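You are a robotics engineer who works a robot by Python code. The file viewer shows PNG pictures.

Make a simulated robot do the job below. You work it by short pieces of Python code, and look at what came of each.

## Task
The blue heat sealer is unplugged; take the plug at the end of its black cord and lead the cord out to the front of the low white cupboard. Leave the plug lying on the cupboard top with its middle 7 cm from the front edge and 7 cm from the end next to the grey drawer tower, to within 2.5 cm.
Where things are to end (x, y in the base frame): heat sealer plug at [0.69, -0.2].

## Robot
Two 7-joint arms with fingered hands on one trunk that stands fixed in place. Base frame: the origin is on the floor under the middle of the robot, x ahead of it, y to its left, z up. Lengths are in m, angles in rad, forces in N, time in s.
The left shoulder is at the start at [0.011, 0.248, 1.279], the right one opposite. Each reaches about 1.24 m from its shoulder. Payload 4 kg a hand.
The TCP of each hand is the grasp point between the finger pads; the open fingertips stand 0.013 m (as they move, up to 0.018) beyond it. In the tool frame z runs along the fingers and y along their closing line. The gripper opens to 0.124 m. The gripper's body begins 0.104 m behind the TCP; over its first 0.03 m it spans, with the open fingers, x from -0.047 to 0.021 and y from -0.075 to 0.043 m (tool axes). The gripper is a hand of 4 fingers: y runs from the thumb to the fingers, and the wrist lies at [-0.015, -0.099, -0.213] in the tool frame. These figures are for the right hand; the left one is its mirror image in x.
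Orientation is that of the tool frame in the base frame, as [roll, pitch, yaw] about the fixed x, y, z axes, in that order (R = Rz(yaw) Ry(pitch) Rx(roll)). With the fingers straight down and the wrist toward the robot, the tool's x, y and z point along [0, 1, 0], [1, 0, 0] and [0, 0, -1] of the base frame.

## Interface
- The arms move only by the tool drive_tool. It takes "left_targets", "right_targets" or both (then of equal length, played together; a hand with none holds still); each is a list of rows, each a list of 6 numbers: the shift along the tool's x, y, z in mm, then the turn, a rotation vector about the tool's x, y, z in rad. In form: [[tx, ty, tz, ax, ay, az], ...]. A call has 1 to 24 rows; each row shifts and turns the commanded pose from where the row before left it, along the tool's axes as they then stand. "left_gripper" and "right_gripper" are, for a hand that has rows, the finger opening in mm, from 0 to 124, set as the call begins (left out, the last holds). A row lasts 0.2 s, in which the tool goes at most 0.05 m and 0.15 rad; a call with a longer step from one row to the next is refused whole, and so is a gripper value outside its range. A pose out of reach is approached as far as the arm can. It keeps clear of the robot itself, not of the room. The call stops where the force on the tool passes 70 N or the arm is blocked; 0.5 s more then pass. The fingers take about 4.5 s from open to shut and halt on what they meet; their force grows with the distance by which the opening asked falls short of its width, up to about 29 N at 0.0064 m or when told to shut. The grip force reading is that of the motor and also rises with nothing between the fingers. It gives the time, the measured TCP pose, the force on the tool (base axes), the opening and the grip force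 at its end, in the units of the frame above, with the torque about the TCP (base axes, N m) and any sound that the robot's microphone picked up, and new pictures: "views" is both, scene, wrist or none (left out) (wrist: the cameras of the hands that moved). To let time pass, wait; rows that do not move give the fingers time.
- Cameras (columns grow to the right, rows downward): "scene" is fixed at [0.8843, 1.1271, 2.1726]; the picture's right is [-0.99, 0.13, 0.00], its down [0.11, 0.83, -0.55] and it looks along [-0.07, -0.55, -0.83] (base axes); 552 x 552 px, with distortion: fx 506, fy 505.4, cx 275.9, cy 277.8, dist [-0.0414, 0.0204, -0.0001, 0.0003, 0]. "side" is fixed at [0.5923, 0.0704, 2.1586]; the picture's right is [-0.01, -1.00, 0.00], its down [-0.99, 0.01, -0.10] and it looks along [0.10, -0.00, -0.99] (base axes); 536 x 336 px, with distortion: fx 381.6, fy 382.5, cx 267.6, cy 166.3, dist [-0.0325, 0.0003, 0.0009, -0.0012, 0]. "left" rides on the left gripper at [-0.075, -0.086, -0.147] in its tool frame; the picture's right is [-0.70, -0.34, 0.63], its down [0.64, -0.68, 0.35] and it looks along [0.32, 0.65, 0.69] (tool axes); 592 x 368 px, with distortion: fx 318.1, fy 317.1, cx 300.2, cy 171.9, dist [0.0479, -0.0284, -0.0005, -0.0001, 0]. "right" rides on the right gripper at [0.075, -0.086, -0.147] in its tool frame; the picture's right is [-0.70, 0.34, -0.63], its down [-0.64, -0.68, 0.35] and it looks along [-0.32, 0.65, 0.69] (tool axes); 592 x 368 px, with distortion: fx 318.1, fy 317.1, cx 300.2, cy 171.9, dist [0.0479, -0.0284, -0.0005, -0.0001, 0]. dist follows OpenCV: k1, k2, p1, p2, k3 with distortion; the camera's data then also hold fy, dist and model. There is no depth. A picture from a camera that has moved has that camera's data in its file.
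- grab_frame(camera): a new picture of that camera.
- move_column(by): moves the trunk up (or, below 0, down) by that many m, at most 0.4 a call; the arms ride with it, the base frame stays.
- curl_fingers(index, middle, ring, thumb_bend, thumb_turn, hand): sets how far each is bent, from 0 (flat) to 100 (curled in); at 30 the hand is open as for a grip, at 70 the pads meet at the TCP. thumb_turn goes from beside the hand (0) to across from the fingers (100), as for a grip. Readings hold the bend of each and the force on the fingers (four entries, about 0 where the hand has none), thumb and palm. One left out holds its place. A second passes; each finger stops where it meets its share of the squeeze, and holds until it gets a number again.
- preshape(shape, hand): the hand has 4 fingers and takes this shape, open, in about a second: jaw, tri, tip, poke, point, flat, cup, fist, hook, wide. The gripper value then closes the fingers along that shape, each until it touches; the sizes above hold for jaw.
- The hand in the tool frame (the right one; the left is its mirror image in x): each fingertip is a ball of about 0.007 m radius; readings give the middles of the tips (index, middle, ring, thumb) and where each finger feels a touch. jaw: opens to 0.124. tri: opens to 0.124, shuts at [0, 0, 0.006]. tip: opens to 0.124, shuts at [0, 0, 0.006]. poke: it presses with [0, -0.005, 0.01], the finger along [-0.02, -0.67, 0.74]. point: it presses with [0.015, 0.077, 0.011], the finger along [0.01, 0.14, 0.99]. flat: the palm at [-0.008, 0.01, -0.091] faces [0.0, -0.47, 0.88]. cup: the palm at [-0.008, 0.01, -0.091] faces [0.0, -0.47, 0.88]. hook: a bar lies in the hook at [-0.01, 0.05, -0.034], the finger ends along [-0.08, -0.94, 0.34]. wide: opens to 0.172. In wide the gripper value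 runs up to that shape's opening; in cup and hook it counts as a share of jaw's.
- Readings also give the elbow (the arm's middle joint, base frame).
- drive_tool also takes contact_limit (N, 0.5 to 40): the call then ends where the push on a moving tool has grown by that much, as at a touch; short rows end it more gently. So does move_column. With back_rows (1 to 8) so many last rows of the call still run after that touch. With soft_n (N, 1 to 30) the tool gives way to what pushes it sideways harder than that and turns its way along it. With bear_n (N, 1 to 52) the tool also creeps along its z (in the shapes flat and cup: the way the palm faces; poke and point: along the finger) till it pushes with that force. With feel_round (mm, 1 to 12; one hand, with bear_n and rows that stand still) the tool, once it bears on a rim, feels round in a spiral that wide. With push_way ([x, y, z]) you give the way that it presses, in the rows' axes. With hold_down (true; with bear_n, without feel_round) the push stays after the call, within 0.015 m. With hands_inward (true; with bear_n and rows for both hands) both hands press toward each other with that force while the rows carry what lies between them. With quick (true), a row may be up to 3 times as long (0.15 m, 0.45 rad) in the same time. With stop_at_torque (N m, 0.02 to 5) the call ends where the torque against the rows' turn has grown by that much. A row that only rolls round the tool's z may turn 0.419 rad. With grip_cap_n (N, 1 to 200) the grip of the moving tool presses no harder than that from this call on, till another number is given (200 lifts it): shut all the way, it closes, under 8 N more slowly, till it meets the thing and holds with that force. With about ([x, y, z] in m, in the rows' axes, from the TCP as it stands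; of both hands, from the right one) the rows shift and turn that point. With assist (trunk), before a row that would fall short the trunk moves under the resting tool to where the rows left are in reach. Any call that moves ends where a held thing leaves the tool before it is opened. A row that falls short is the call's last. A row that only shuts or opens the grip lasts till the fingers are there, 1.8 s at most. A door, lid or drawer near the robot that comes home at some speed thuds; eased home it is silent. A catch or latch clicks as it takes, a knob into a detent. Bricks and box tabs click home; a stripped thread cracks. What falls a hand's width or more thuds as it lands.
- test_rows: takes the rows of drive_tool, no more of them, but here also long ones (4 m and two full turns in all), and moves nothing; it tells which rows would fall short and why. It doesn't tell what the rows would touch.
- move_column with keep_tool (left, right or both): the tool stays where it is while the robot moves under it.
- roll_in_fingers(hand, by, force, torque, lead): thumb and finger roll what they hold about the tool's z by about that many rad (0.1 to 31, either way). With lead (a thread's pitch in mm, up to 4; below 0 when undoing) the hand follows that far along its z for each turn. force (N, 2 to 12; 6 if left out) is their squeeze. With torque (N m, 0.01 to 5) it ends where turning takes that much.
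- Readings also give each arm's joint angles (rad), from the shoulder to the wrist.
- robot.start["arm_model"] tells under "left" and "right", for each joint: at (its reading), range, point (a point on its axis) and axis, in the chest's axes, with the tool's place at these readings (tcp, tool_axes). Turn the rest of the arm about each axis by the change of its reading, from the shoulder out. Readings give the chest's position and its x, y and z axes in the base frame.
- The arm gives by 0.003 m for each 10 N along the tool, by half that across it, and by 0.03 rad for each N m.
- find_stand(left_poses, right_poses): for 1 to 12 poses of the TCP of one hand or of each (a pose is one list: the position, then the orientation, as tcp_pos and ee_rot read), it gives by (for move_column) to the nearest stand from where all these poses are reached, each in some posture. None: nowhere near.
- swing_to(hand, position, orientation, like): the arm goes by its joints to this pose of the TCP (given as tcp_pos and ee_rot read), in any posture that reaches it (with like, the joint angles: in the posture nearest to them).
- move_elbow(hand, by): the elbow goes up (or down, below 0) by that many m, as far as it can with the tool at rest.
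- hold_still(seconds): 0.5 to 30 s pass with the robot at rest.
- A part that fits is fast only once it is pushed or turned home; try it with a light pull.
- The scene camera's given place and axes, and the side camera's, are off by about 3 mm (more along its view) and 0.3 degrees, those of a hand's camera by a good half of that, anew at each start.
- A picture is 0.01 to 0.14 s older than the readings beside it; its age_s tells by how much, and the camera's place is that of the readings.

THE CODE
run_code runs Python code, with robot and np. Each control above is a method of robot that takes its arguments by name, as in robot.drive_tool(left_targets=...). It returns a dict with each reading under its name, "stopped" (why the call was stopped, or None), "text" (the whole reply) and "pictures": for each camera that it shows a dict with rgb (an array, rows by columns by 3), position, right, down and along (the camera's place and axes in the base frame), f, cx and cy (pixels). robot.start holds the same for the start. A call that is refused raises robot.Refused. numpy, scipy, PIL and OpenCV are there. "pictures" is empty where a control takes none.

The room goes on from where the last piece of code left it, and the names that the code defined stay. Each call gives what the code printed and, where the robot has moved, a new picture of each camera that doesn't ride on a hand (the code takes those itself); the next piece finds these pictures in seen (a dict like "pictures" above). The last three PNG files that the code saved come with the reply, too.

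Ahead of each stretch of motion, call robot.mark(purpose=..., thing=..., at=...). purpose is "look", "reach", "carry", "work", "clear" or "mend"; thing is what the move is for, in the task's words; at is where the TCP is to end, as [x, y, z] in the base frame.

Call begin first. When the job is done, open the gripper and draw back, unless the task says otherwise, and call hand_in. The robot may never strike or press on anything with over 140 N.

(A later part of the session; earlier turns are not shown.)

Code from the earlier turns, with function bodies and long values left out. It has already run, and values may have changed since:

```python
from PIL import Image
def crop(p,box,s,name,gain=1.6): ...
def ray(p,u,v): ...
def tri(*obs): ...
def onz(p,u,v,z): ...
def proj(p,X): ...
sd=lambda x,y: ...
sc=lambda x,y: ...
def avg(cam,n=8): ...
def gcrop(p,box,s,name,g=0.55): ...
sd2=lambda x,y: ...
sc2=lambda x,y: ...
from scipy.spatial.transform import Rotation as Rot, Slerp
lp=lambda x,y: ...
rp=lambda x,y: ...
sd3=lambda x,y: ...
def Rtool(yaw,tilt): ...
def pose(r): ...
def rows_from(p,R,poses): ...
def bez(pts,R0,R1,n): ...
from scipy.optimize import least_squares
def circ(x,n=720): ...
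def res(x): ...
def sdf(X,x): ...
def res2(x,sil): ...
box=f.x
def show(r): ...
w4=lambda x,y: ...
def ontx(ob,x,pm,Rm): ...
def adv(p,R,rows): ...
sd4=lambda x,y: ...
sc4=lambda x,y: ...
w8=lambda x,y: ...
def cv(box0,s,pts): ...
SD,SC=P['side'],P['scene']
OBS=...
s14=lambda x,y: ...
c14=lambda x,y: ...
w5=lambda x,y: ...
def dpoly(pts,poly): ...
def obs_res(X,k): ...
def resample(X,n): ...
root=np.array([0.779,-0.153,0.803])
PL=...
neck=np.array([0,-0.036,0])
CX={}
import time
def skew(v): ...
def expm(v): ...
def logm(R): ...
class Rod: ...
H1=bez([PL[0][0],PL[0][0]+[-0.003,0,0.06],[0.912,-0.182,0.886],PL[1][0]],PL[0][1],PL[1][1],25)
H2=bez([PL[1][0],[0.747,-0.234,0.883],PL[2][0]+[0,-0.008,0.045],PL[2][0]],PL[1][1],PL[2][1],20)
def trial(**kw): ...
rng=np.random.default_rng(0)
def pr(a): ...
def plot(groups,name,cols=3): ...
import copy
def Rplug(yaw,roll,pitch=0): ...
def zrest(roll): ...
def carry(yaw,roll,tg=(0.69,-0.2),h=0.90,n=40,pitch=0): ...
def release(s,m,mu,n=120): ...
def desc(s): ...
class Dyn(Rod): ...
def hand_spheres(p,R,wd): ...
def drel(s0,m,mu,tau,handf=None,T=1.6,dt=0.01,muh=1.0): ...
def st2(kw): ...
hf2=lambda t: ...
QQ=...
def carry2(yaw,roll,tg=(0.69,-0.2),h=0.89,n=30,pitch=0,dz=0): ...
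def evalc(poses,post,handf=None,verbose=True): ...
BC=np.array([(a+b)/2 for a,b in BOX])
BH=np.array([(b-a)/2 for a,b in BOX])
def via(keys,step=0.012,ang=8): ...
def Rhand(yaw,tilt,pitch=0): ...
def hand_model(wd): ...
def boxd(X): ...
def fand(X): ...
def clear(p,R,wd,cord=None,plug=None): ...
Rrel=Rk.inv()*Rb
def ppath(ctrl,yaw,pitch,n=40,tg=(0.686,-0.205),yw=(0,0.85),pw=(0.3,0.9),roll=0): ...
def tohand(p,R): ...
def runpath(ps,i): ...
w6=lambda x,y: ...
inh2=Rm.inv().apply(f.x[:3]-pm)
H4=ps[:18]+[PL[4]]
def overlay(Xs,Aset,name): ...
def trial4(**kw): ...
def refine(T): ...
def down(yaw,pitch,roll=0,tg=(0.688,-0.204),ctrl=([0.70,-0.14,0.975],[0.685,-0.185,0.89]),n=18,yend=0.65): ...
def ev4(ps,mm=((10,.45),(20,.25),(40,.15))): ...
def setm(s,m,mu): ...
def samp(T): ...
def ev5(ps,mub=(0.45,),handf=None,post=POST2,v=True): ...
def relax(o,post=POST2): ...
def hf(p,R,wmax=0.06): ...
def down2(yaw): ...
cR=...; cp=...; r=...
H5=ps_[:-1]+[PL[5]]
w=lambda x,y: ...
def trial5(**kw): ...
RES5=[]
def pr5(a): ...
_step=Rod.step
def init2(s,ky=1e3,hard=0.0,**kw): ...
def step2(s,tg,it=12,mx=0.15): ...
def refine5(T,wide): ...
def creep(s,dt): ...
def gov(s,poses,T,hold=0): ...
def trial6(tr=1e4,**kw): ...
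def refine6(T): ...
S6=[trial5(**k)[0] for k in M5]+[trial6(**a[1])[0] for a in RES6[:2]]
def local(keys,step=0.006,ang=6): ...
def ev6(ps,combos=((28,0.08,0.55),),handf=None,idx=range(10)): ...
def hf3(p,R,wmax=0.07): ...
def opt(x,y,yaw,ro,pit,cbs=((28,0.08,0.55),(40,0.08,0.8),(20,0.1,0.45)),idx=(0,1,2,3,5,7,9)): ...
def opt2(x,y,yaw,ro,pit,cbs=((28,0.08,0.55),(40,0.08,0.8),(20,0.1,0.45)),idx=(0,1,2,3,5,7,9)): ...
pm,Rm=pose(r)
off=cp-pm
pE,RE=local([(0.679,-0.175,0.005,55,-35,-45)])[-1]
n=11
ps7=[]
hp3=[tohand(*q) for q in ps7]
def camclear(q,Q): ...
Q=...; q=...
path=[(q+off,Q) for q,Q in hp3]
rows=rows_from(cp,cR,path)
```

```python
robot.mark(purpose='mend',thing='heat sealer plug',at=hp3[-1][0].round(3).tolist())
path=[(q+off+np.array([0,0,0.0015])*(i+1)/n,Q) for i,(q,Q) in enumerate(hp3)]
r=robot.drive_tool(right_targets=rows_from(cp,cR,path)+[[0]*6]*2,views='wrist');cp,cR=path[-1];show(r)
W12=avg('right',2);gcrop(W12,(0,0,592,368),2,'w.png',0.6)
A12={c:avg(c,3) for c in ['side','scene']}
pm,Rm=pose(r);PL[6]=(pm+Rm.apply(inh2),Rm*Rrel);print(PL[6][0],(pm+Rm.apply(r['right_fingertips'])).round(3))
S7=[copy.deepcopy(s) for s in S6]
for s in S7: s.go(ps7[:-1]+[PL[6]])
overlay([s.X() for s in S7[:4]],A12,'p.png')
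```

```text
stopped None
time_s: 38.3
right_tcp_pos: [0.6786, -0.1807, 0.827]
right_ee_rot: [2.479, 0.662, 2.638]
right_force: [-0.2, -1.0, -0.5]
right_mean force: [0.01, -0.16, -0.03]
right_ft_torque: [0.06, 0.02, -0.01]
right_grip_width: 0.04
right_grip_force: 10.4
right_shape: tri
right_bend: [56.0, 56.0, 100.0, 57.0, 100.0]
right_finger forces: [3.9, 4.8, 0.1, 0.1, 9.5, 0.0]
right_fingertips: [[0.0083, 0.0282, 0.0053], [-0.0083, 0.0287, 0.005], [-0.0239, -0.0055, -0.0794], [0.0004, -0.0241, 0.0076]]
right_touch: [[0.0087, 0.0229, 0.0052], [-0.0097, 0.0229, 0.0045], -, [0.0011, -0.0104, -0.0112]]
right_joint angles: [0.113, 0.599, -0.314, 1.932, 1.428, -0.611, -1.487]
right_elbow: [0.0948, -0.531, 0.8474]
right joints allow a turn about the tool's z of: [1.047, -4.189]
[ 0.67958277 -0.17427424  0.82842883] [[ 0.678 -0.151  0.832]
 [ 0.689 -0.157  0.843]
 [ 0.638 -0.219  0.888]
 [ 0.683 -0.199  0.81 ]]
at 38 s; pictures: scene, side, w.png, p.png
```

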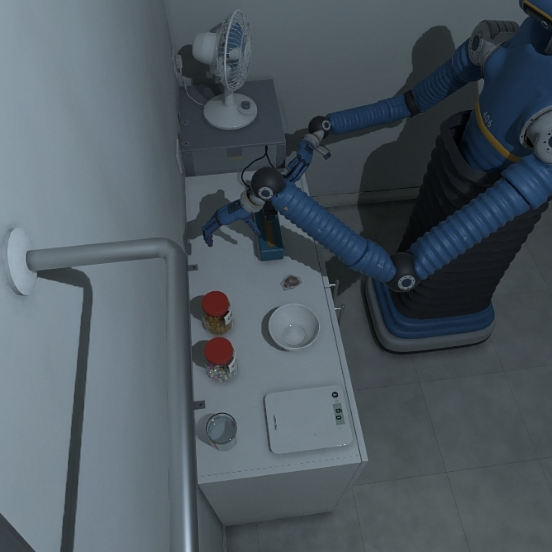

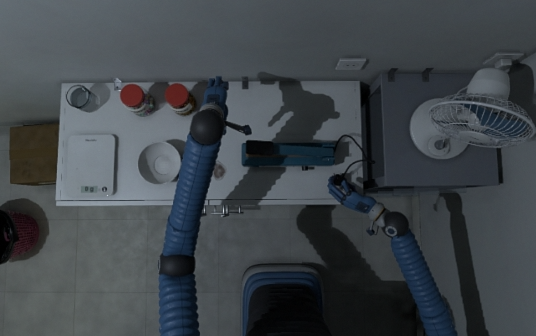

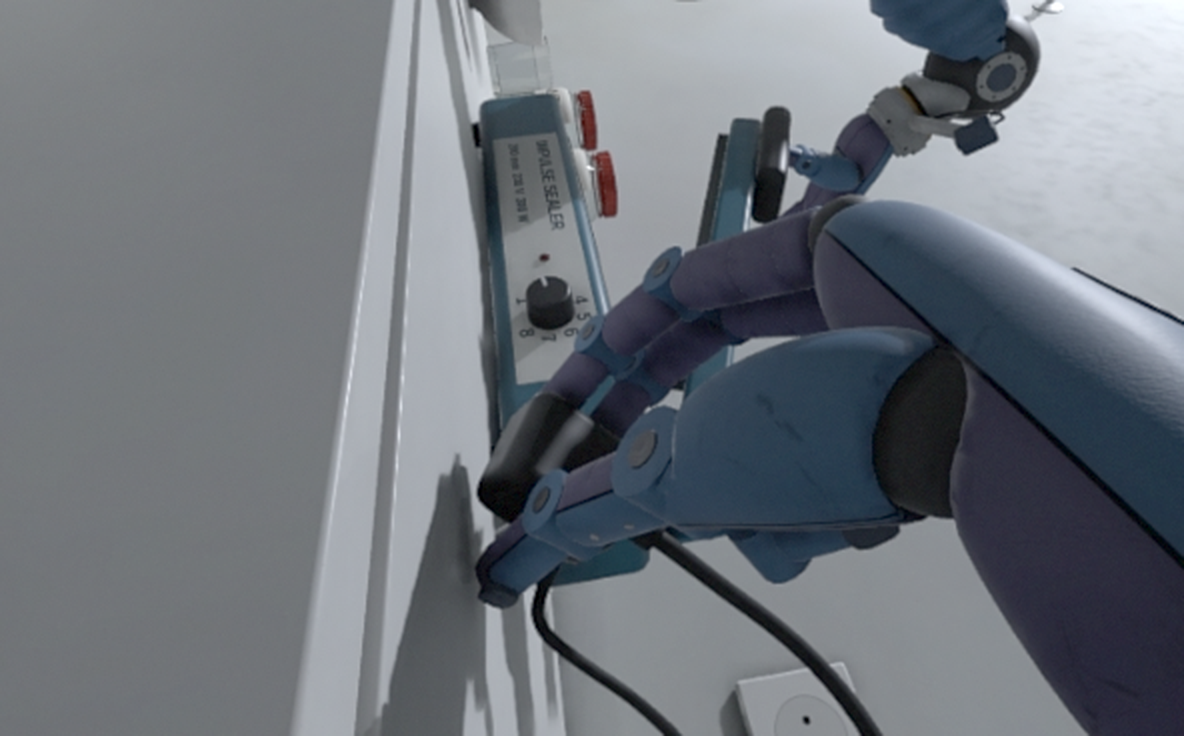

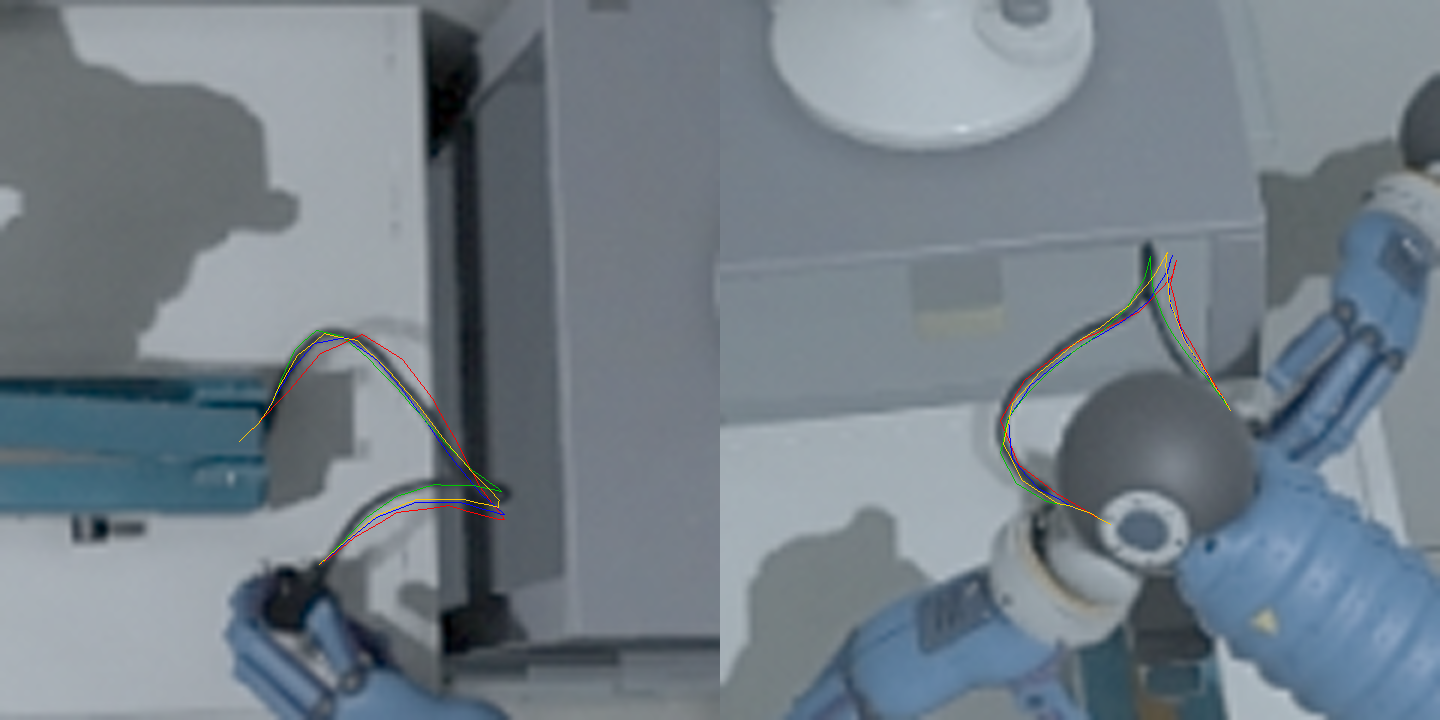

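```python
robot.mark(purpose='clear',thing='heat sealer plug',at=[0.678,-0.181,0.831])
path=[(cp+np.array([0,0,z/1000]),cR) for z in (0,0.5,1.7,3.0,4.0,4.0,4.0)]
r=robot.drive_tool(right_targets=rows_from(cp,cR,path),right_gripper=63,views='wrist');cp,cR=path[-1];show(r)
W13=avg('right',2);gcrop(W13,(130,130,430,368),4,'w.png',0.55)
A13={c:avg(c,3) for c in ['side','scene']}
gcrop(A13['side'],(310,125,390,205),12,'a.png',0.5)
pm,Rm=pose(r);print((pm+Rm.apply(r['right_fingertips'])).round(3))
```

```text
stopped None
time_s: 41.2
right_tcp_pos: [0.6791, -0.18, 0.8318]
right_ee_rot: [2.484, 0.667, 2.643]
right_force: [1.8, 0.5, 3.9]
right_mean force: [1.7, 0.57, 3.66]
right_ft_torque: [-0.19, -0.06, 0.07]
right_grip_width: 0.0654
right_grip_force: 0.0
right_shape: tri
right_bend: [50.0, 50.0, 95.0, 48.0, 99.0]
right_finger forces: [0.0, 0.0, 0.1, 0.0, 3.9, 0.0]
right_fingertips: [[0.0089, 0.0387, 0.0047], [-0.009, 0.038, 0.0041], [-0.0232, -0.0105, -0.067], [0.0011, -0.0414, 0.0055]]
right_touch: [-, -, -, [0.0039, -0.0508, 0.0076]]
right_joint angles: [0.119, 0.6, -0.316, 1.936, 1.419, -0.614, -1.477]
right_elbow: [0.0948, -0.5332, 0.8493]
right joints allow a turn about the tool's z of: [1.047, -4.189]
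[[ 0.678 -0.141  0.842]
 [ 0.69  -0.149  0.853]
 [ 0.646 -0.218  0.883]
 [ 0.68  -0.214  0.808]]
at 41 s; pictures: scene, side, w.png, a.png
```

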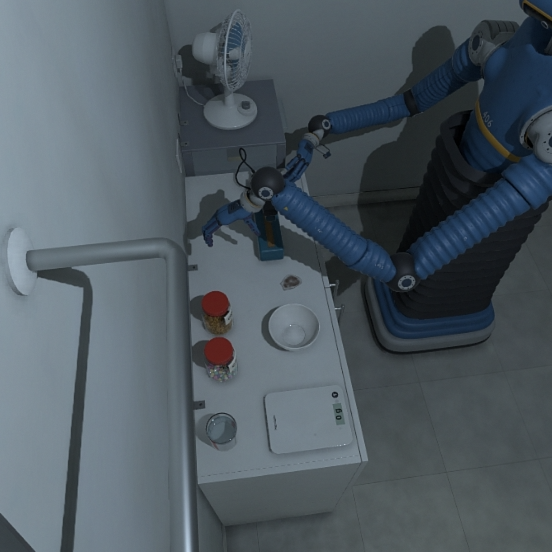

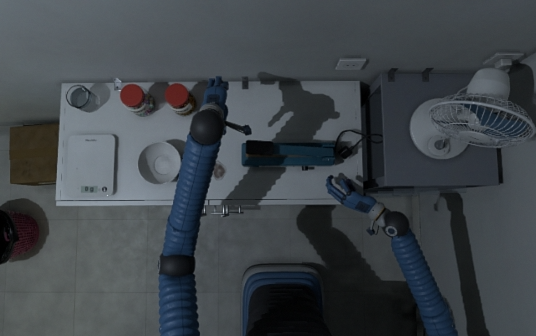

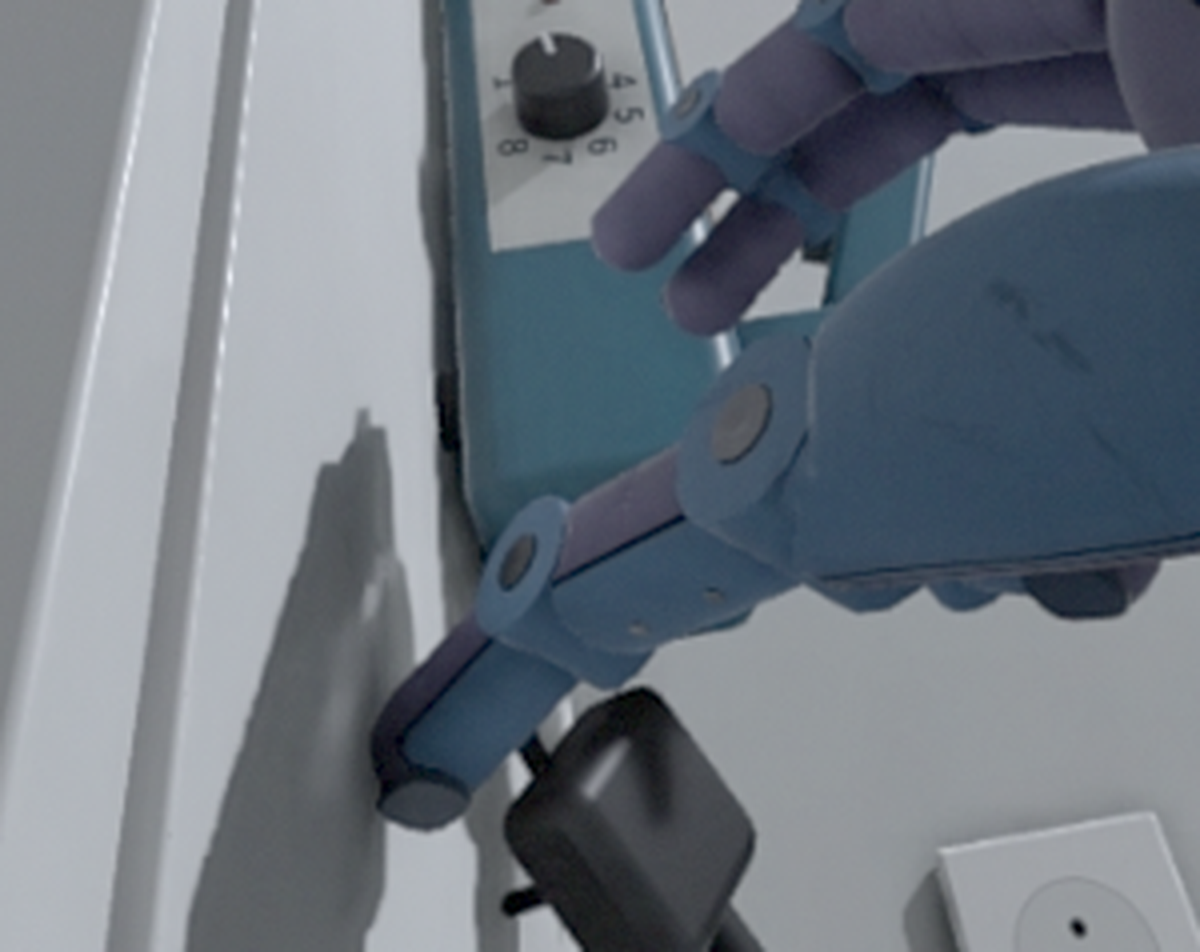

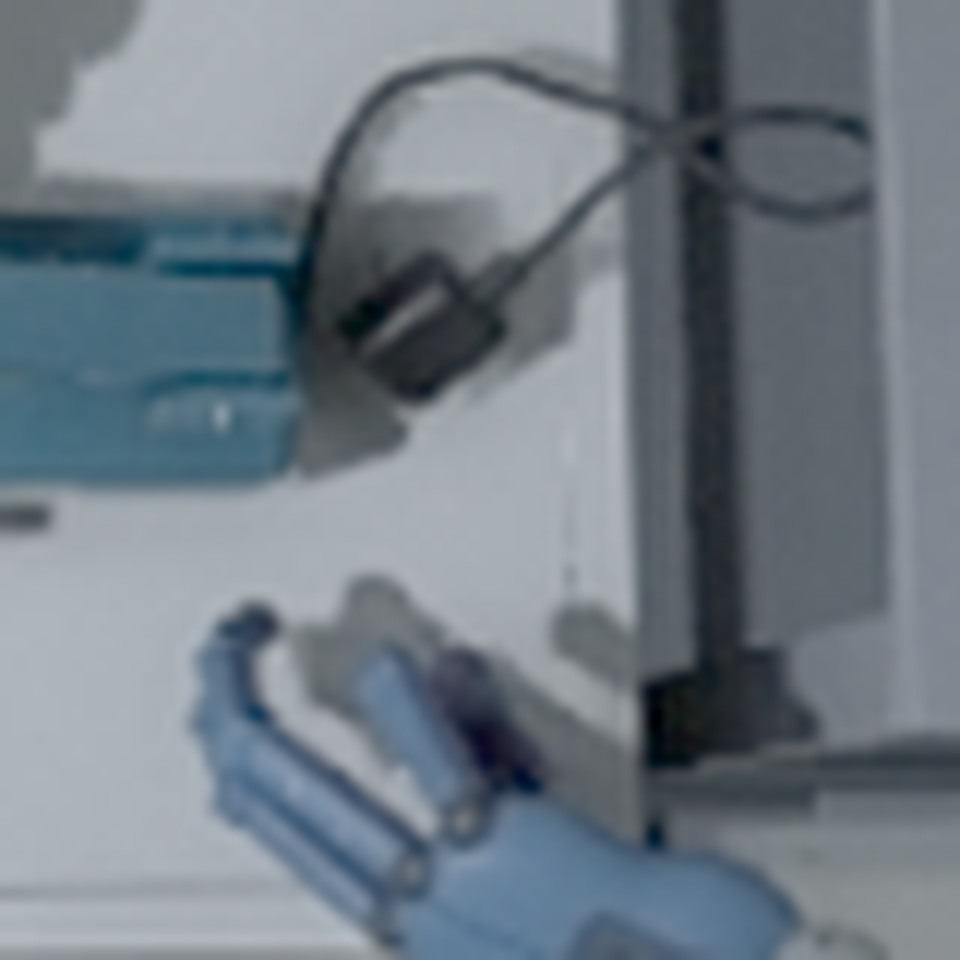

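```python
A13={c:avg(c,5) for c in ['side','scene']};W13=avg('right',3)
def pair(Aset,name):
    f_=lambda c,b:Image.fromarray((255*(np.clip(Aset[c]['rgb']/200.,0,1))**0.5).astype(np.uint8)).crop(b).resize((770,770),Image.LANCZOS)
    im=Image.new('RGB',(1540,770));im.paste(f_('side',(320,120,390,190)),(0,0));im.paste(f_('scene',(220,135,290,205)),(770,0));im.save(name)
pair(A12,'a.png');pair(A13,'b.png');gcrop(W13,(230,280,350,368),9,'w.png',0.5)
```

```text
at 41 s; pictures: a.png, b.png, w.png
```

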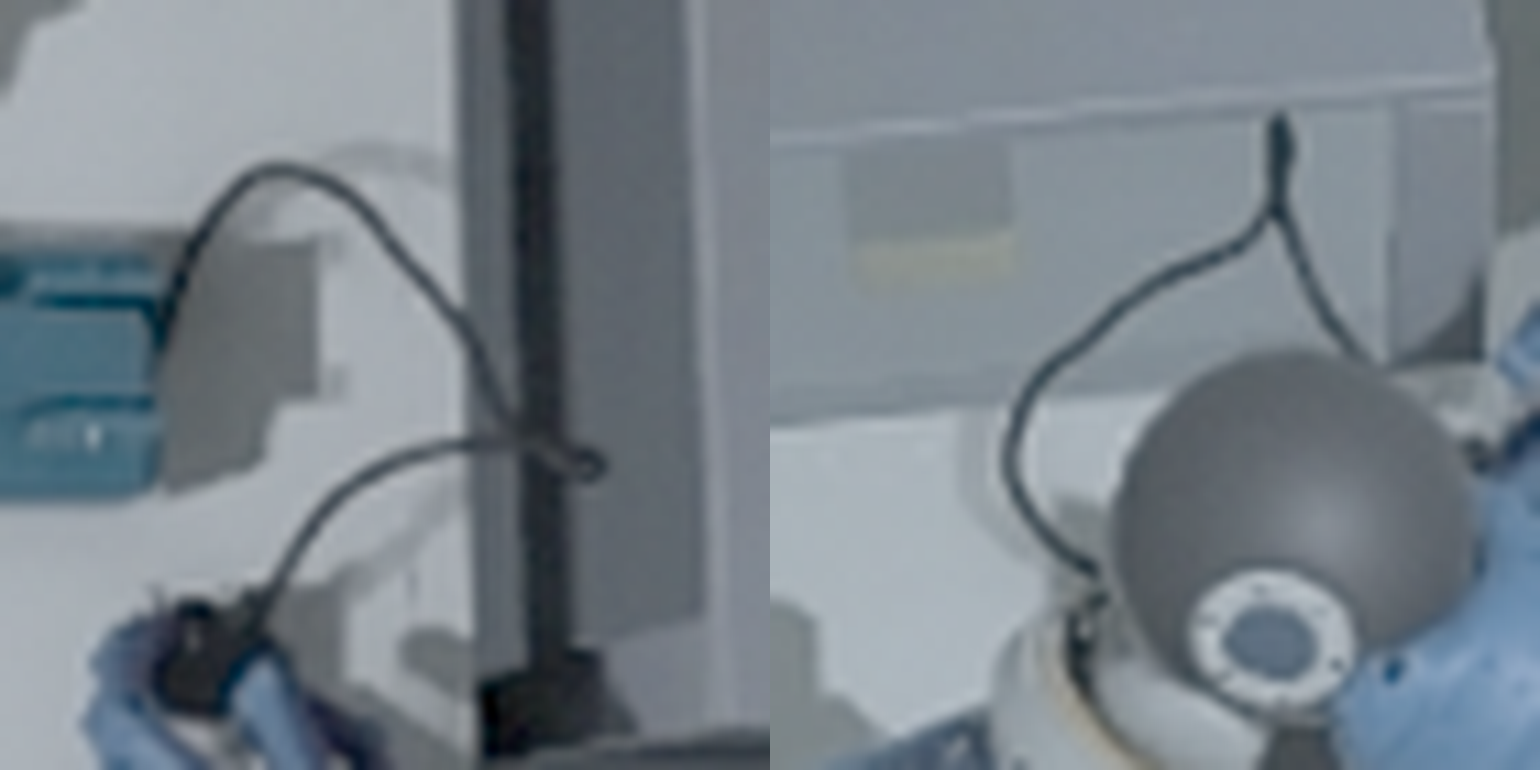

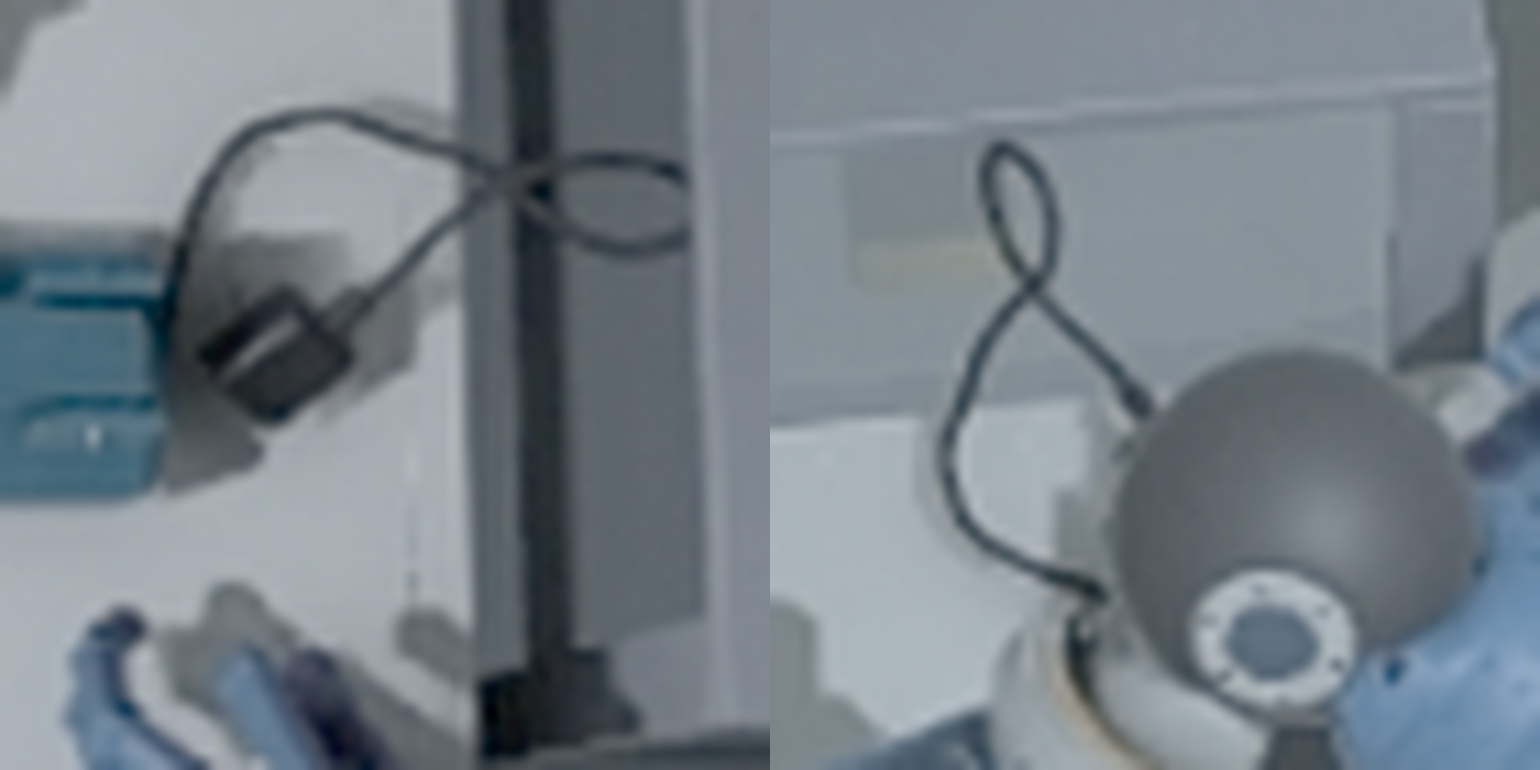

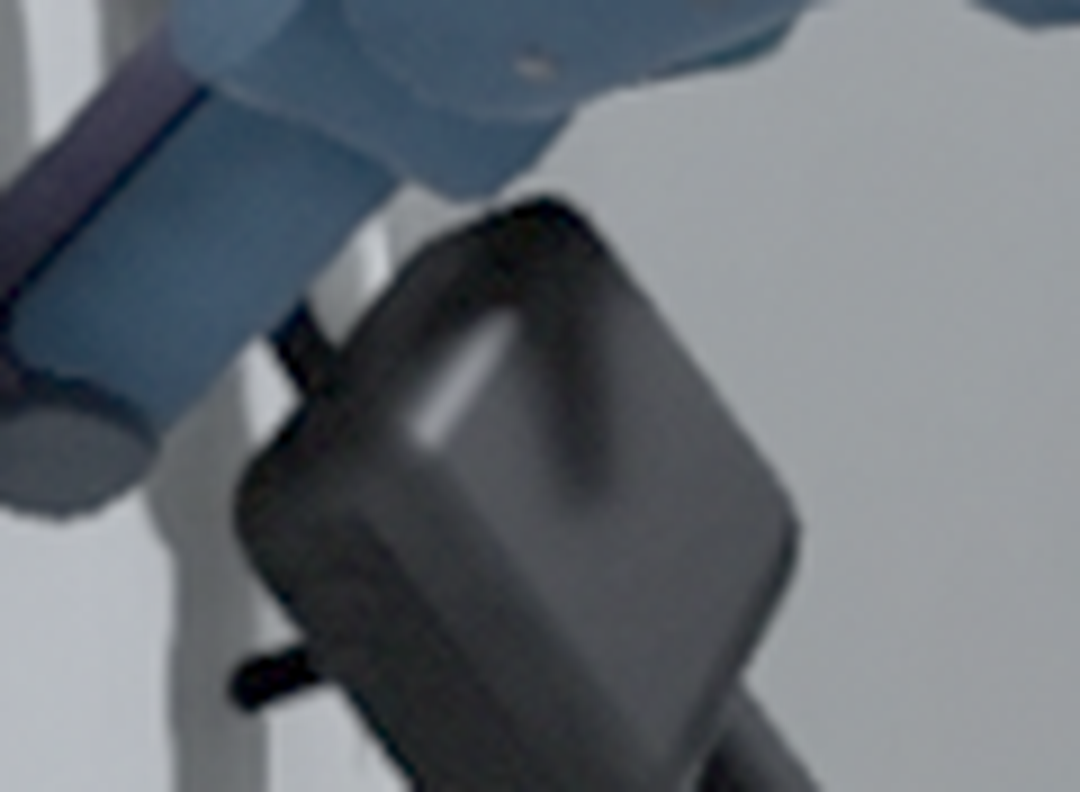

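```python
sh=lambda pts:[(x-770,y) for x,y in pts]
OBS[6]=[(SD,cv((320,120),11,[(168,305),(190,250),(230,200),(275,170),(320,181),(365,212),(410,270),(460,322),(490,385),(520,432),(555,460),(585,473),(600,463),(585,455),(500,440),(440,447),(380,470),(330,510),(295,555),(270,595)])),
(SC,cv((220,135),11,sh([(1090,573),(1045,535),(1015,485),(1017,425),(1045,375),(1095,335),(1140,295),(1200,265),(1245,243),(1272,205),(1283,155),(1279,120),(1295,250),(1320,305),(1355,350)]))),
(W12,cv((0,0),2,[(665,547),(720,588),(780,632),(830,680),(868,730),(545,585),(538,610),(548,638),(590,668),(635,700),(668,730)]))]
OBS[7]=[(SD,cv((320,120),11,[(172,300),(185,240),(210,180),(250,135),(320,115),(390,135),(460,157),(510,190),(560,228),(620,248),(680,238),(680,180),(630,159),(560,166),(480,198),(425,250),(372,300)])),
(SC,cv((220,135),11,sh([(1095,592),(1040,570),(985,545),(955,505),(948,455),(965,390),(990,335),(1030,285),(1050,230),(1040,180),(1005,148),(987,185),(1003,240),(1075,333),(1118,378)])))]
w9=lambda x,y:(W13,230+(x+.5)/9-.5,280+(y+.5)/9-.5)
s11=lambda x,y:(SD,320+(x+.5)/11-.5,120+(y+.5)/11-.5)
sil7=[w9(*q) for q in [(545,193),(470,222),(410,262),(360,335),(280,430),(236,500),(250,565),(370,725),(410,785),(600,245),(690,370),(770,480),(801,535),(770,620)]]+[s11(*q) for q in [(198,358),(240,318),(290,286),(355,358),(275,425),(235,395)]]
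x0=np.r_[0.775,-0.2,0.83,Rplug(42,-25,-15).as_euler('xyz')]
f=least_squares(lambda x:res2(np.r_[x,box[6:]],sil7),x0,x_scale=[.01]*3+[.3]*3);box7=f.x;PL[7]=(box7[:3],Rot.from_euler('xyz',box7[3:]))
print(box7.round(4),PL[7][1].as_euler('ZXY',degrees=True),np.abs(f.fun).max(),'pin',onz(*w9(240,690),0.799),PL[7][0]+PL[7][1].apply([-.0095,0,-.031]))
def recon(k,X0,n=26):
    e=PL[k][0]+PL[k][1].apply(neck);X0=resample(X0,n)
    def rr(v):
        X=np.vstack([root,v.reshape(-1,3),e]);l=np.linalg.norm(np.diff(X,axis=0),axis=1)
        return np.r_[obs_res(X,k),l-l.mean(),0.2*np.diff(X,3,axis=0).ravel(),3*np.minimum(X[:,2]-0.7995,0),0.02*(X-X0).ravel()]
    f=least_squares(rr,X0[1:-1].ravel(),max_nfev=30);return np.vstack([root,f.x.reshape(-1,3),e])
s=copy.deepcopy(S7[2]);H7=bez([PL[6][0],PL[7][0]+[0,0,.001]],PL[6][1],PL[7][1],16);s.go(H7)
for k,X0 in ((0,CX[0]),(3,CX[3]),(4,RES5[2][3][3][0]),(5,RES5[2][3][4][0]),(6,S7[2].X()),(7,s.X())):
    X=recon(k,X0)
    if k>3: CX[k]=X
    D=np.diff(X,axis=0);l=np.linalg.norm(D,axis=1);T=D/l[:,None]
    print(k,'len',l.sum().round(3),'rms',round(1000*obs_res(X,k).std(),1),np.degrees(np.arccos((T[1:]*T[:-1]).sum(1))).round().astype(int).tolist())
print(CX[7].round(3).tolist())
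```

```text
[ 0.7796 -0.2035  0.8269 -0.5823 -0.524   0.9679] [ 37.22184482 -28.43613065 -34.67790441] 0.0008877497626712922 pin [ 0.8092 -0.2045  0.799 ] [ 0.79637118 -0.20924949  0.7997482 ]
0 len 0.395 rms 0.2 [12, 12, 10, 6, 3, 9, 13, 10, 2, 0, 6, 7, 2, 11, 18, 22, 25, 27, 25, 16, 17, 13, 7, 6, 9]
3 len 0.399 rms 0.5 [17, 10, 7, 13, 20, 39, 24, 21, 7, 4, 12, 10, 4, 19, 34, 41, 52, 28, 16, 16, 20, 15, 11, 17, 26]
4 len 0.41 rms 0.4 [83, 34, 18, 18, 17, 13, 13, 13, 6, 5, 4, 10, 2, 18, 29, 33, 50, 30, 12, 10, 16, 14, 12, 7, 25]
5 len 0.401 rms 1.4 [45, 23, 25, 24, 22, 26, 20, 21, 9, 9, 14, 12, 10, 25, 31, 41, 42, 33, 23, 19, 14, 15, 14, 6, 7]
6 len 0.402 rms 0.6 [49, 13, 29, 25, 14, 31, 24, 19, 8, 7, 10, 10, 11, 25, 28, 38, 43, 40, 22, 11, 17, 14, 16, 7, 22]
7 len 0.399 rms 0.8 [25, 21, 9, 9, 17, 24, 26, 18, 4, 14, 20, 9, 11, 26, 33, 35, 36, 35, 29, 24, 14, 12, 13, 4, 13]
[[0.779, -0.153, 0.803], [0.787, -0.166, 0.8], [0.8, -0.174, 0.799], [0.815, -0.178, 0.801], [0.829, -0.182, 0.805], [0.843, -0.189, 0.808], [0.854, -0.199, 0.811], [0.86, -0.212, 0.816], [0.859, -0.226, 0.822], [0.853, -0.239, 0.828], [0.847, -0.253, 0.834], [0.841, -0.267, 0.835], [0.832, -0.279, 0.832], [0.824, -0.291, 0.826], [0.817, -0.304, 0.822], [0.814, -0.319, 0.824], [0.815, -0.331, 0.833], [0.818, -0.336, 0.847], [0.825, -0.332, 0.86], [0.831, -0.321, 0.868], [0.836, -0.306, 0.869], [0.835, -0.291, 0.866], [0.831, -0.277, 0.862], [0.825, -0.264, 0.857], [0.815, -0.253, 0.851], [0.806, -0.242, 0.847], [0.799, -0.229, 0.844]]
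at 41 s; pictures: none, as the robot has not moved
```

```python
import shutil;print(shutil.which('gcc'),shutil.which('cc'))
pm,Rm=pose(r)
H6=ps7[:-1]+[PL[6]]
q6,Q6=tohand(*PL[6])
hf6=lambda t: hand_spheres(q6+[0,0,0.0045*min(1,t)],Q6,min(0.065,0.039+0.027*t)) if t<1.0 else None
def perr(s,k):
    p,R=s.plug();return np.linalg.norm(p-PL[k][0])*1000,np.degrees((R*PL[k][1].inv()).magnitude())
def rms(s,k): return 1000*np.sqrt((obs_res(s.X(),k)**2).mean())
t=time.time();REL4=[]
while time.time()-t<50:
    i=int(rng.integers(10));a=10**rng.uniform(0.5,1.6);mu=10**rng.uniform(-1.3,-0.2);mb=float(rng.choice([mu,0.5]));mb=max(mb,mu);tau=10**rng.uniform(-2,-0.8)
    s=drel(S7[i],a*S7[i].EI,(mu,mb),tau,hf6,T=2.2);REL4.append((perr(s,7)[0]+0.3*perr(s,7)[1],i,a,mu,mb,tau,desc(s),rms(s,7)))
REL4.sort();print(len(REL4))
for a in REL4[:25]: print(round(a[0]),a[1],'m/EI',round(a[2],1),'mu',round(a[3],2),round(a[4],2),'tau',round(a[5],3),a[6],round(a[7],1))
```

```text
None None
120
30 0 m/EI 5.0 mu 0.05 0.5 tau 0.039 (0.768,-0.207,0.817) y4 p-8 r-79 38.6
31 9 m/EI 10.9 mu 0.05 0.05 tau 0.037 (0.772,-0.209,0.817) y4 p-12 r-94 30.2
33 7 m/EI 4.4 mu 0.06 0.06 tau 0.019 (0.767,-0.202,0.816) y12 p-11 r-90 32.0
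35 3 m/EI 10.3 mu 0.5 0.5 tau 0.044 (0.757,-0.208,0.819) y26 p-12 r-67 28.2
35 4 m/EI 3.8 mu 0.06 0.06 tau 0.042 (0.791,-0.210,0.815) y-4 p-7 r-90 33.3
37 7 m/EI 7.1 mu 0.06 0.06 tau 0.073 (0.762,-0.205,0.816) y15 p-9 r-90 31.8
37 7 m/EI 6.2 mu 0.1 0.1 tau 0.016 (0.761,-0.202,0.816) y12 p-11 r-90 34.7
38 2 m/EI 4.5 mu 0.13 0.13 tau 0.03 (0.803,-0.206,0.818) y9 p-8 r-70 17.6
39 5 m/EI 12.2 mu 0.05 0.05 tau 0.014 (0.762,-0.193,0.817) y6 p-15 r-90 38.2
39 9 m/EI 10.2 mu 0.19 0.19 tau 0.105 (0.759,-0.211,0.818) y14 p-16 r-90 28.7
40 9 m/EI 3.4 mu 0.07 0.07 tau 0.013 (0.804,-0.210,0.819) y1 p-18 r-78 18.2
40 7 m/EI 5.4 mu 0.11 0.11 tau 0.03 (0.759,-0.207,0.816) y16 p-9 r-90 32.1
41 7 m/EI 8.4 mu 0.08 0.08 tau 0.096 (0.758,-0.205,0.816) y16 p-9 r-90 32.5
42 7 m/EI 8.7 mu 0.06 0.06 tau 0.06 (0.758,-0.208,0.816) y17 p-8 r-90 32.3
42 5 m/EI 4.1 mu 0.05 0.05 tau 0.1 (0.755,-0.192,0.820) y15 p-30 r-88 27.4
42 0 m/EI 5.7 mu 0.05 0.5 tau 0.067 (0.755,-0.205,0.817) y9 p-9 r-83 39.6
43 3 m/EI 25.1 mu 0.13 0.13 tau 0.011 (0.763,-0.215,0.813) y13 p-0 r-90 35.9
44 5 m/EI 9.3 mu 0.08 0.08 tau 0.046 (0.755,-0.191,0.819) y11 p-24 r-90 32.8
47 3 m/EI 10.9 mu 0.34 0.5 tau 0.082 (0.746,-0.210,0.819) y28 p-12 r-72 30.9
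47 0 m/EI 3.6 mu 0.05 0.5 tau 0.093 (0.809,-0.214,0.818) y-10 p-10 r-69 30.6
60 1 m/EI 9.1 mu 0.13 0.5 tau 0.103 (0.743,-0.222,0.814) y25 p-2 r-90 35.3
63 4 m/EI 9.5 mu 0.21 0.21 tau 0.024 (0.743,-0.216,0.815) y10 p0 r-107 39.8
63 9 m/EI 6.8 mu 0.48 0.48 tau 0.12 (0.737,-0.214,0.818) y21 p-14 r-98 32.3
65 2 m/EI 7.5 mu 0.58 0.58 tau 0.011 (0.742,-0.221,0.816) y24 p-2 r-105 29.5
65 1 m/EI 19.5 mu 0.2 0.2 tau 0.049 (0.739,-0.223,0.813) y24 p-0 r-90 38.0
at 41 s; pictures: none, as the robot has not moved
```

```python
import multiprocessing as mp
CX0=CX[0].copy()
PN=['N','fix','lEI','lg','mf','muc','rest','lky','lhard','lm','lmup','lmub','ltau','ty','ext','lk0','lkN','lkyt']
LO=np.array([7.5,0.0,-3.7,-0.5,0,0.1,0.5,0.4,-1.5,0.3,-1.3,-0.8,-2,-0.346,0,-0.5,-0.5,-0.5])
HI=np.array([16.4,0.06,-2.2,0.7,12,1.3,1.5,1.7,0.7,1.6,0.0,0.0,-0.5,-0.335,0.007,0.7,0.5,1.0])
def par(u): return dict(zip(PN,LO+(HI-LO)*np.clip(u,0,1)))
def step3(s,tg,it=12,mx=0.15):
    if hasattr(s,'ty'): BC[2,1]=(s.ty-0.7)/2;BH[2,1]=(s.ty+0.7)/2
    _step(s,tg,min(it,8),mx)
    if getattr(s,'ky',1e3)<100:
        e=s.kin(s.D)[2]-s.phi0-s.hard*(s.phi0-s.phi00)
        if hasattr(s,'Tx'):
            et=(e*s.Tx).sum(1)[:,None];e=e-et*s.Tx;s.phi0=s.phi0+s.Tx*np.sign(et)*np.maximum(np.abs(et)-s.kyt*s.l,0)/(1+s.hard)
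        n=np.linalg.norm(e,axis=1)[:,None]+1e-9;s.phi0=s.phi0+e/n*np.maximum(n-s.ky*s.l,0)/(1+s.hard)
Rod.step=step3
def build(u):
    p=par(u);X=CX0.copy();k=np.arange(len(X));X[:,:2]+=p['ext']*np.exp(-((k-16.5)/3.5)**2)[:,None]*np.array([.35,-.94]);CX[0]=X
    EI=10**p['lEI'];s=Rod(N=int(round(p['N'])),fix=p['fix'],EI=EI,g=10**p['lg'],Mf=p['mf']*EI,muc=p['muc'],rest=p['rest'],ky=10**p['lky'],hard=10**p['lhard'],sub=2);CX[0]=CX0
    E=s.V0[s.nc,:s.N];T=np.vstack([E/np.linalg.norm(E,axis=1)[:,None],s.Rp0[:,1]]);s.Tx=T;s.kyt=s.ky*10**p['lkyt'];s.ty=p['ty']
    s.K[0]*=10**p['lk0'];s.K[-1]*=10**p['lkN'];s.mus_=(10**p['lmup'],max(10**p['lmub'],10**p['lmup']));setm(s,EI*10**p['lm'],s.mus_);s.tau=10**p['ltau'];return s
def free(s,h=None,T=2.0):
    s=drel(s,s.m,s.mus_,s.tau,h,T=T,dt=0.02);s.__class__=Rod;return s
def goto(s,k):
    p,R=s.plug();n=int(max(np.linalg.norm(p-PL[k][0])/0.012,(R*PL[k][1].inv()).magnitude()/0.14))+1
    s.go(bez([p,PL[k][0]+[0,0,1e-3]],R,PL[k][1],n))
FD={1:([.5,0,-.7,0,-.01,.02],[.55]*3+[.03]*3),2:([.45,-.4,-.7,-.015,-.035,-.06],[.45,.45,.55]+[.022]*3),4:([.18,-.15,-1.15,-.005,.025,-.03],[.13]*3+[.022]*3),5:([1.3,-1.4,.9,.05,-.05,-.02],[.7]*3+[.03]*3),6:([0,-.3,-.15,.06,.02,-.01],[.3]*3+[.03]*3)}
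def full(u,keep=False):
    s=build(u);o=[];Wr={};pe=[];Xs={}
    for k,Hh in ((1,H1[::2]),(2,H2[1::2]),(3,None),(4,H4[::2]),(5,H5),(6,H6[::2]),(7,None)):
        if Hh: s.go(Hh);Wr[k]=np.r_[s.F-[0,0,s.m*9.81],s.M];o.append(rms(s,k))
        else:
            if k==3: s.go([(np.array([0.689,-0.198,0.830]),PL[2][1])])
            s=free(s,hf2 if k==3 else hf6);pe.append(perr(s,k));o.append(rms(s,k));Xs[k]=s.X()
            if k==3: goto(s,3)
        Xs.setdefault(k,s.X())
    a=np.concatenate([Wr[k]/FD[k][1] for k in FD]);b=np.concatenate([np.array(FD[k][0])/FD[k][1] for k in FD]);sc_=a@b/(a@a);chi=((a*sc_-b)**2).sum()
    o=np.array(o);pe=np.array(pe);rob=lambda x:2*(np.sqrt(1+x**2/4)-1)*4
    c=rob(o[[0,1,3,4,5]]/2.5).sum()+rob(o[[2,6]]/5).sum()+rob(pe[:,0]/10).sum()+rob(pe[:,1]/12).sum()+0.5*chi+30*(np.abs(u-np.clip(u,0,1))**2).sum()
    return (c,o.round(1),pe.round(0),round(chi,1),s.EI*sc_)+((s,Xs) if keep else ())
def safe(u):
    try: return full(u)
    except Exception as e: return (1e4,None,None,None,None)
class CMA:
    def __init__(s,m,sig,lam=18):
        s.n=n=len(m);s.m=np.array(m,float);s.sig=sig;s.lam=lam;mu=lam//2;w=np.log(mu+.5)-np.log(np.arange(1,mu+1));s.w=w/w.sum();s.me=1/(s.w**2).sum()
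        s.cc=4/(n+4);s.cs=(s.me+2)/(n+s.me+5);s.c1=4/((n+1.3)**2+s.me);s.cm=2*2*(s.me-2+1/s.me)/((n+2)**2+s.me);s.C=np.eye(n);s.pc=np.zeros(n);s.ps=np.zeros(n);s.log=[]
    def gen(s,pool):
        d,B=np.linalg.eigh(s.C);Y=rng.normal(size=(s.lam,s.n))*np.sqrt(d)@B.T;U=s.m+s.sig*Y;R=pool.map(safe,list(U),chunksize=1);s.log+=[(r_[0],u,r_) for r_,u in zip(R,U)]
        Y=Y[np.argsort([r_[0] for r_ in R])[:len(s.w)]];y=s.w@Y;s.m=s.m+s.sig*y
        s.ps=(1-s.cs)*s.ps+np.sqrt(s.cs*(2-s.cs)*s.me)*(B@((B.T@y)/np.sqrt(d)));s.pc=(1-s.cc)*s.pc+np.sqrt(s.cc*(2-s.cc)*s.me)*y
        s.C=(1-s.c1-s.cm)*s.C+s.c1*np.outer(s.pc,s.pc)+s.cm*(Y.T*s.w)@Y;s.sig*=np.exp(s.cs/(1+s.cs)*(np.linalg.norm(s.ps)/np.sqrt(s.n)-1))
    def rep(s,k=4):
        print(len(s.log),'sig',round(s.sig,3))
        for c,u,r_ in sorted(s.log,key=lambda a:a[0])[:k]: print(round(c,1),r_[1].tolist(),r_[2].tolist(),r_[3],round(r_[4],4),{(k[1:] if k[0]=='l' else k):float('%.3g'%(10**v if k[0]=='l' else v)) for k,v in par(u).items()})
class Ser:
    def map(s,f,a,chunksize=1): return [f(x) for x in a]
t=time.time();print(full(np.full(len(PN),0.45)),time.time()-t)
cm=CMA(np.full(len(PN),0.45),0.22)
def runc(cm,T):
    t=time.time()
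    while time.time()-t<T: cm.gen(Ser())
runc(cm,35);cm.rep()
```

```text
(np.float64(97.01608292587827), array([ 4. ,  7.8,  9.4,  7.1, 11.2,  9.5, 15.3]), array([[40., 48.],
       [41., 48.]]), np.float64(23.4), np.float64(0.004452539153727249)) 0.7913250923156738
54 sig 0.191
68.1 [7.2, 5.2, 12.4, 7.7, 9.0, 6.2, 10.5] [[29.0, 31.0], [18.0, 21.0]] 27.3 0.0039 {'N': 10.6, 'fix': 0.0378, 'EI': 0.000892, 'g': 0.969, 'mf': 5.09, 'muc': 0.178, 'rest': 1.34, 'ky': 12.6, 'hard': 0.673, 'm': 4.8, 'mup': 0.201, 'mub': 0.374, 'tau': 0.0465, 'ty': -0.341, 'ext': 0.00406, 'k0': 1.03, 'kN': 1.52, 'kyt': 3.72}
70.6 [3.5, 3.7, 9.7, 5.4, 11.1, 9.3, 14.3] [[14.0, 30.0], [21.0, 36.0]] 30.3 0.0037 {'N': 9.59, 'fix': 0.0447, 'EI': 0.000621, 'g': 1.63, 'mf': 5.34, 'muc': 0.1, 'rest': 0.842, 'ky': 9.74, 'hard': 0.283, 'm': 2.0, 'mup': 0.224, 'mub': 0.254, 'tau': 0.125, 'ty': -0.344, 'ext': 0.0051, 'k0': 0.928, 'kN': 1.55, 'kyt': 10.0}
82.8 [6.5, 5.2, 11.5, 6.6, 10.3, 7.0, 16.9] [[44.0, 40.0], [28.0, 26.0]] 25.3 0.0035 {'N': 13.1, 'fix': 0.0239, 'EI': 0.000698, 'g': 1.52, 'mf': 6.27, 'muc': 0.228, 'rest': 1.31, 'ky': 17.0, 'hard': 0.591, 'm': 7.74, 'mup': 0.145, 'mub': 0.498, 'tau': 0.039, 'ty': -0.341, 'ext': 0.00422, 'k0': 1.66, 'kN': 1.14, 'kyt': 2.02}
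83.0 [8.8, 6.7, 7.2, 9.5, 13.6, 10.8, 10.0] [[23.0, 18.0], [37.0, 22.0]] 22.2 0.004 {'N': 11.3, 'fix': 0.0331, 'EI': 0.00155, 'g': 1.74, 'mf': 1.31, 'muc': 0.594, 'rest': 1.34, 'ky': 14.1, 'hard': 0.258, 'm': 9.75, 'mup': 0.116, 'mub': 0.323, 'tau': 0.0475, 'ty': -0.342, 'ext': 0.00493, 'k0': 0.762, 'kN': 1.52, 'kyt': 2.7}
at 41 s; pictures: none, as the robot has not moved
```

```python
def runp(cm,T):
    t=time.time()
    with mp.get_context('fork').Pool(2) as pool:
        while time.time()-t<T: cm.gen(pool)
try: runp(cm,48)
except Exception as e: print('pool',repr(e)[:200])
cm.rep(2)
```

```text
pool PicklingError("Can't pickle <function safe at 0x7f18aada5b20>: attribute lookup safe on __main__ failed")
54 sig 0.191
68.1 [7.2, 5.2, 12.4, 7.7, 9.0, 6.2, 10.5] [[29.0, 31.0], [18.0, 21.0]] 27.3 0.0039 {'N': 10.6, 'fix': 0.0378, 'EI': 0.000892, 'g': 0.969, 'mf': 5.09, 'muc': 0.178, 'rest': 1.34, 'ky': 12.6, 'hard': 0.673, 'm': 4.8, 'mup': 0.201, 'mub': 0.374, 'tau': 0.0465, 'ty': -0.341, 'ext': 0.00406, 'k0': 1.03, 'kN': 1.52, 'kyt': 3.72}
70.6 [3.5, 3.7, 9.7, 5.4, 11.1, 9.3, 14.3] [[14.0, 30.0], [21.0, 36.0]] 30.3 0.0037 {'N': 9.59, 'fix': 0.0447, 'EI': 0.000621, 'g': 1.63, 'mf': 5.34, 'muc': 0.1, 'rest': 0.842, 'ky': 9.74, 'hard': 0.283, 'm': 2.0, 'mup': 0.224, 'mub': 0.254, 'tau': 0.125, 'ty': -0.344, 'ext': 0.0051, 'k0': 0.928, 'kN': 1.55, 'kyt': 10.0}
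at 41 s; pictures: none, as the robot has not moved
```

```python
class Par:
    def map(s,f,a,chunksize=1):
        ctx=mp.get_context('fork');rx,tx=ctx.Pipe(False)
        def work(): tx.send([f(x) for x in a[1::2]]);tx.close()
        p=ctx.Process(target=work);p.start();tx.close();o=[None]*len(a);o[0::2]=[f(x) for x in a[0::2]];o[1::2]=rx.recv();p.join();return o
def runp(cm,T):
    t=time.time()
    while time.time()-t<T: cm.gen(Par())
runp(cm,45);cm.rep(2)
```

```text
198 sig 0.132
54.7 [4.3, 4.9, 12.2, 5.2, 8.1, 6.4, 9.2] [[13.0, 27.0], [6.0, 30.0]] 29.8 0.0035 {'N': 10.2, 'fix': 0.038, 'EI': 0.000685, 'g': 1.37, 'mf': 5.6, 'muc': 0.39, 'rest': 1.1, 'ky': 13.2, 'hard': 0.151, 'm': 2.96, 'mup': 0.0829, 'mub': 0.374, 'tau': 0.0519, 'ty': -0.342, 'ext': 0.00535, 'k0': 1.26, 'kN': 1.74, 'kyt': 3.21}
55.5 [5.6, 4.0, 11.9, 5.8, 11.0, 5.6, 8.4] [[15.0, 20.0], [22.0, 9.0]] 27.6 0.0039 {'N': 12.0, 'fix': 0.0156, 'EI': 0.000779, 'g': 2.14, 'mf': 4.7, 'muc': 0.49, 'rest': 1.09, 'ky': 11.2, 'hard': 0.338, 'm': 3.7, 'mup': 0.0579, 'mub': 0.343, 'tau': 0.0319, 'ty': -0.34, 'ext': 0.00442, 'k0': 1.69, 'kN': 1.25, 'kyt': 2.79}
at 41 s; pictures: none, as the robot has not moved
```

```python
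runp(cm,50)
```

```text
at 41 s; pictures: none, as the robot has not moved
```

```python
runp(cm,50)
```

```text
at 41 s; pictures: none, as the robot has not moved
```

```python
runp(cm,50)
```

```text
at 41 s; pictures: none, as the robot has not moved
```

```python
runp(cm,50)
```

```text
at 41 s; pictures: none, as the robot has not moved
```

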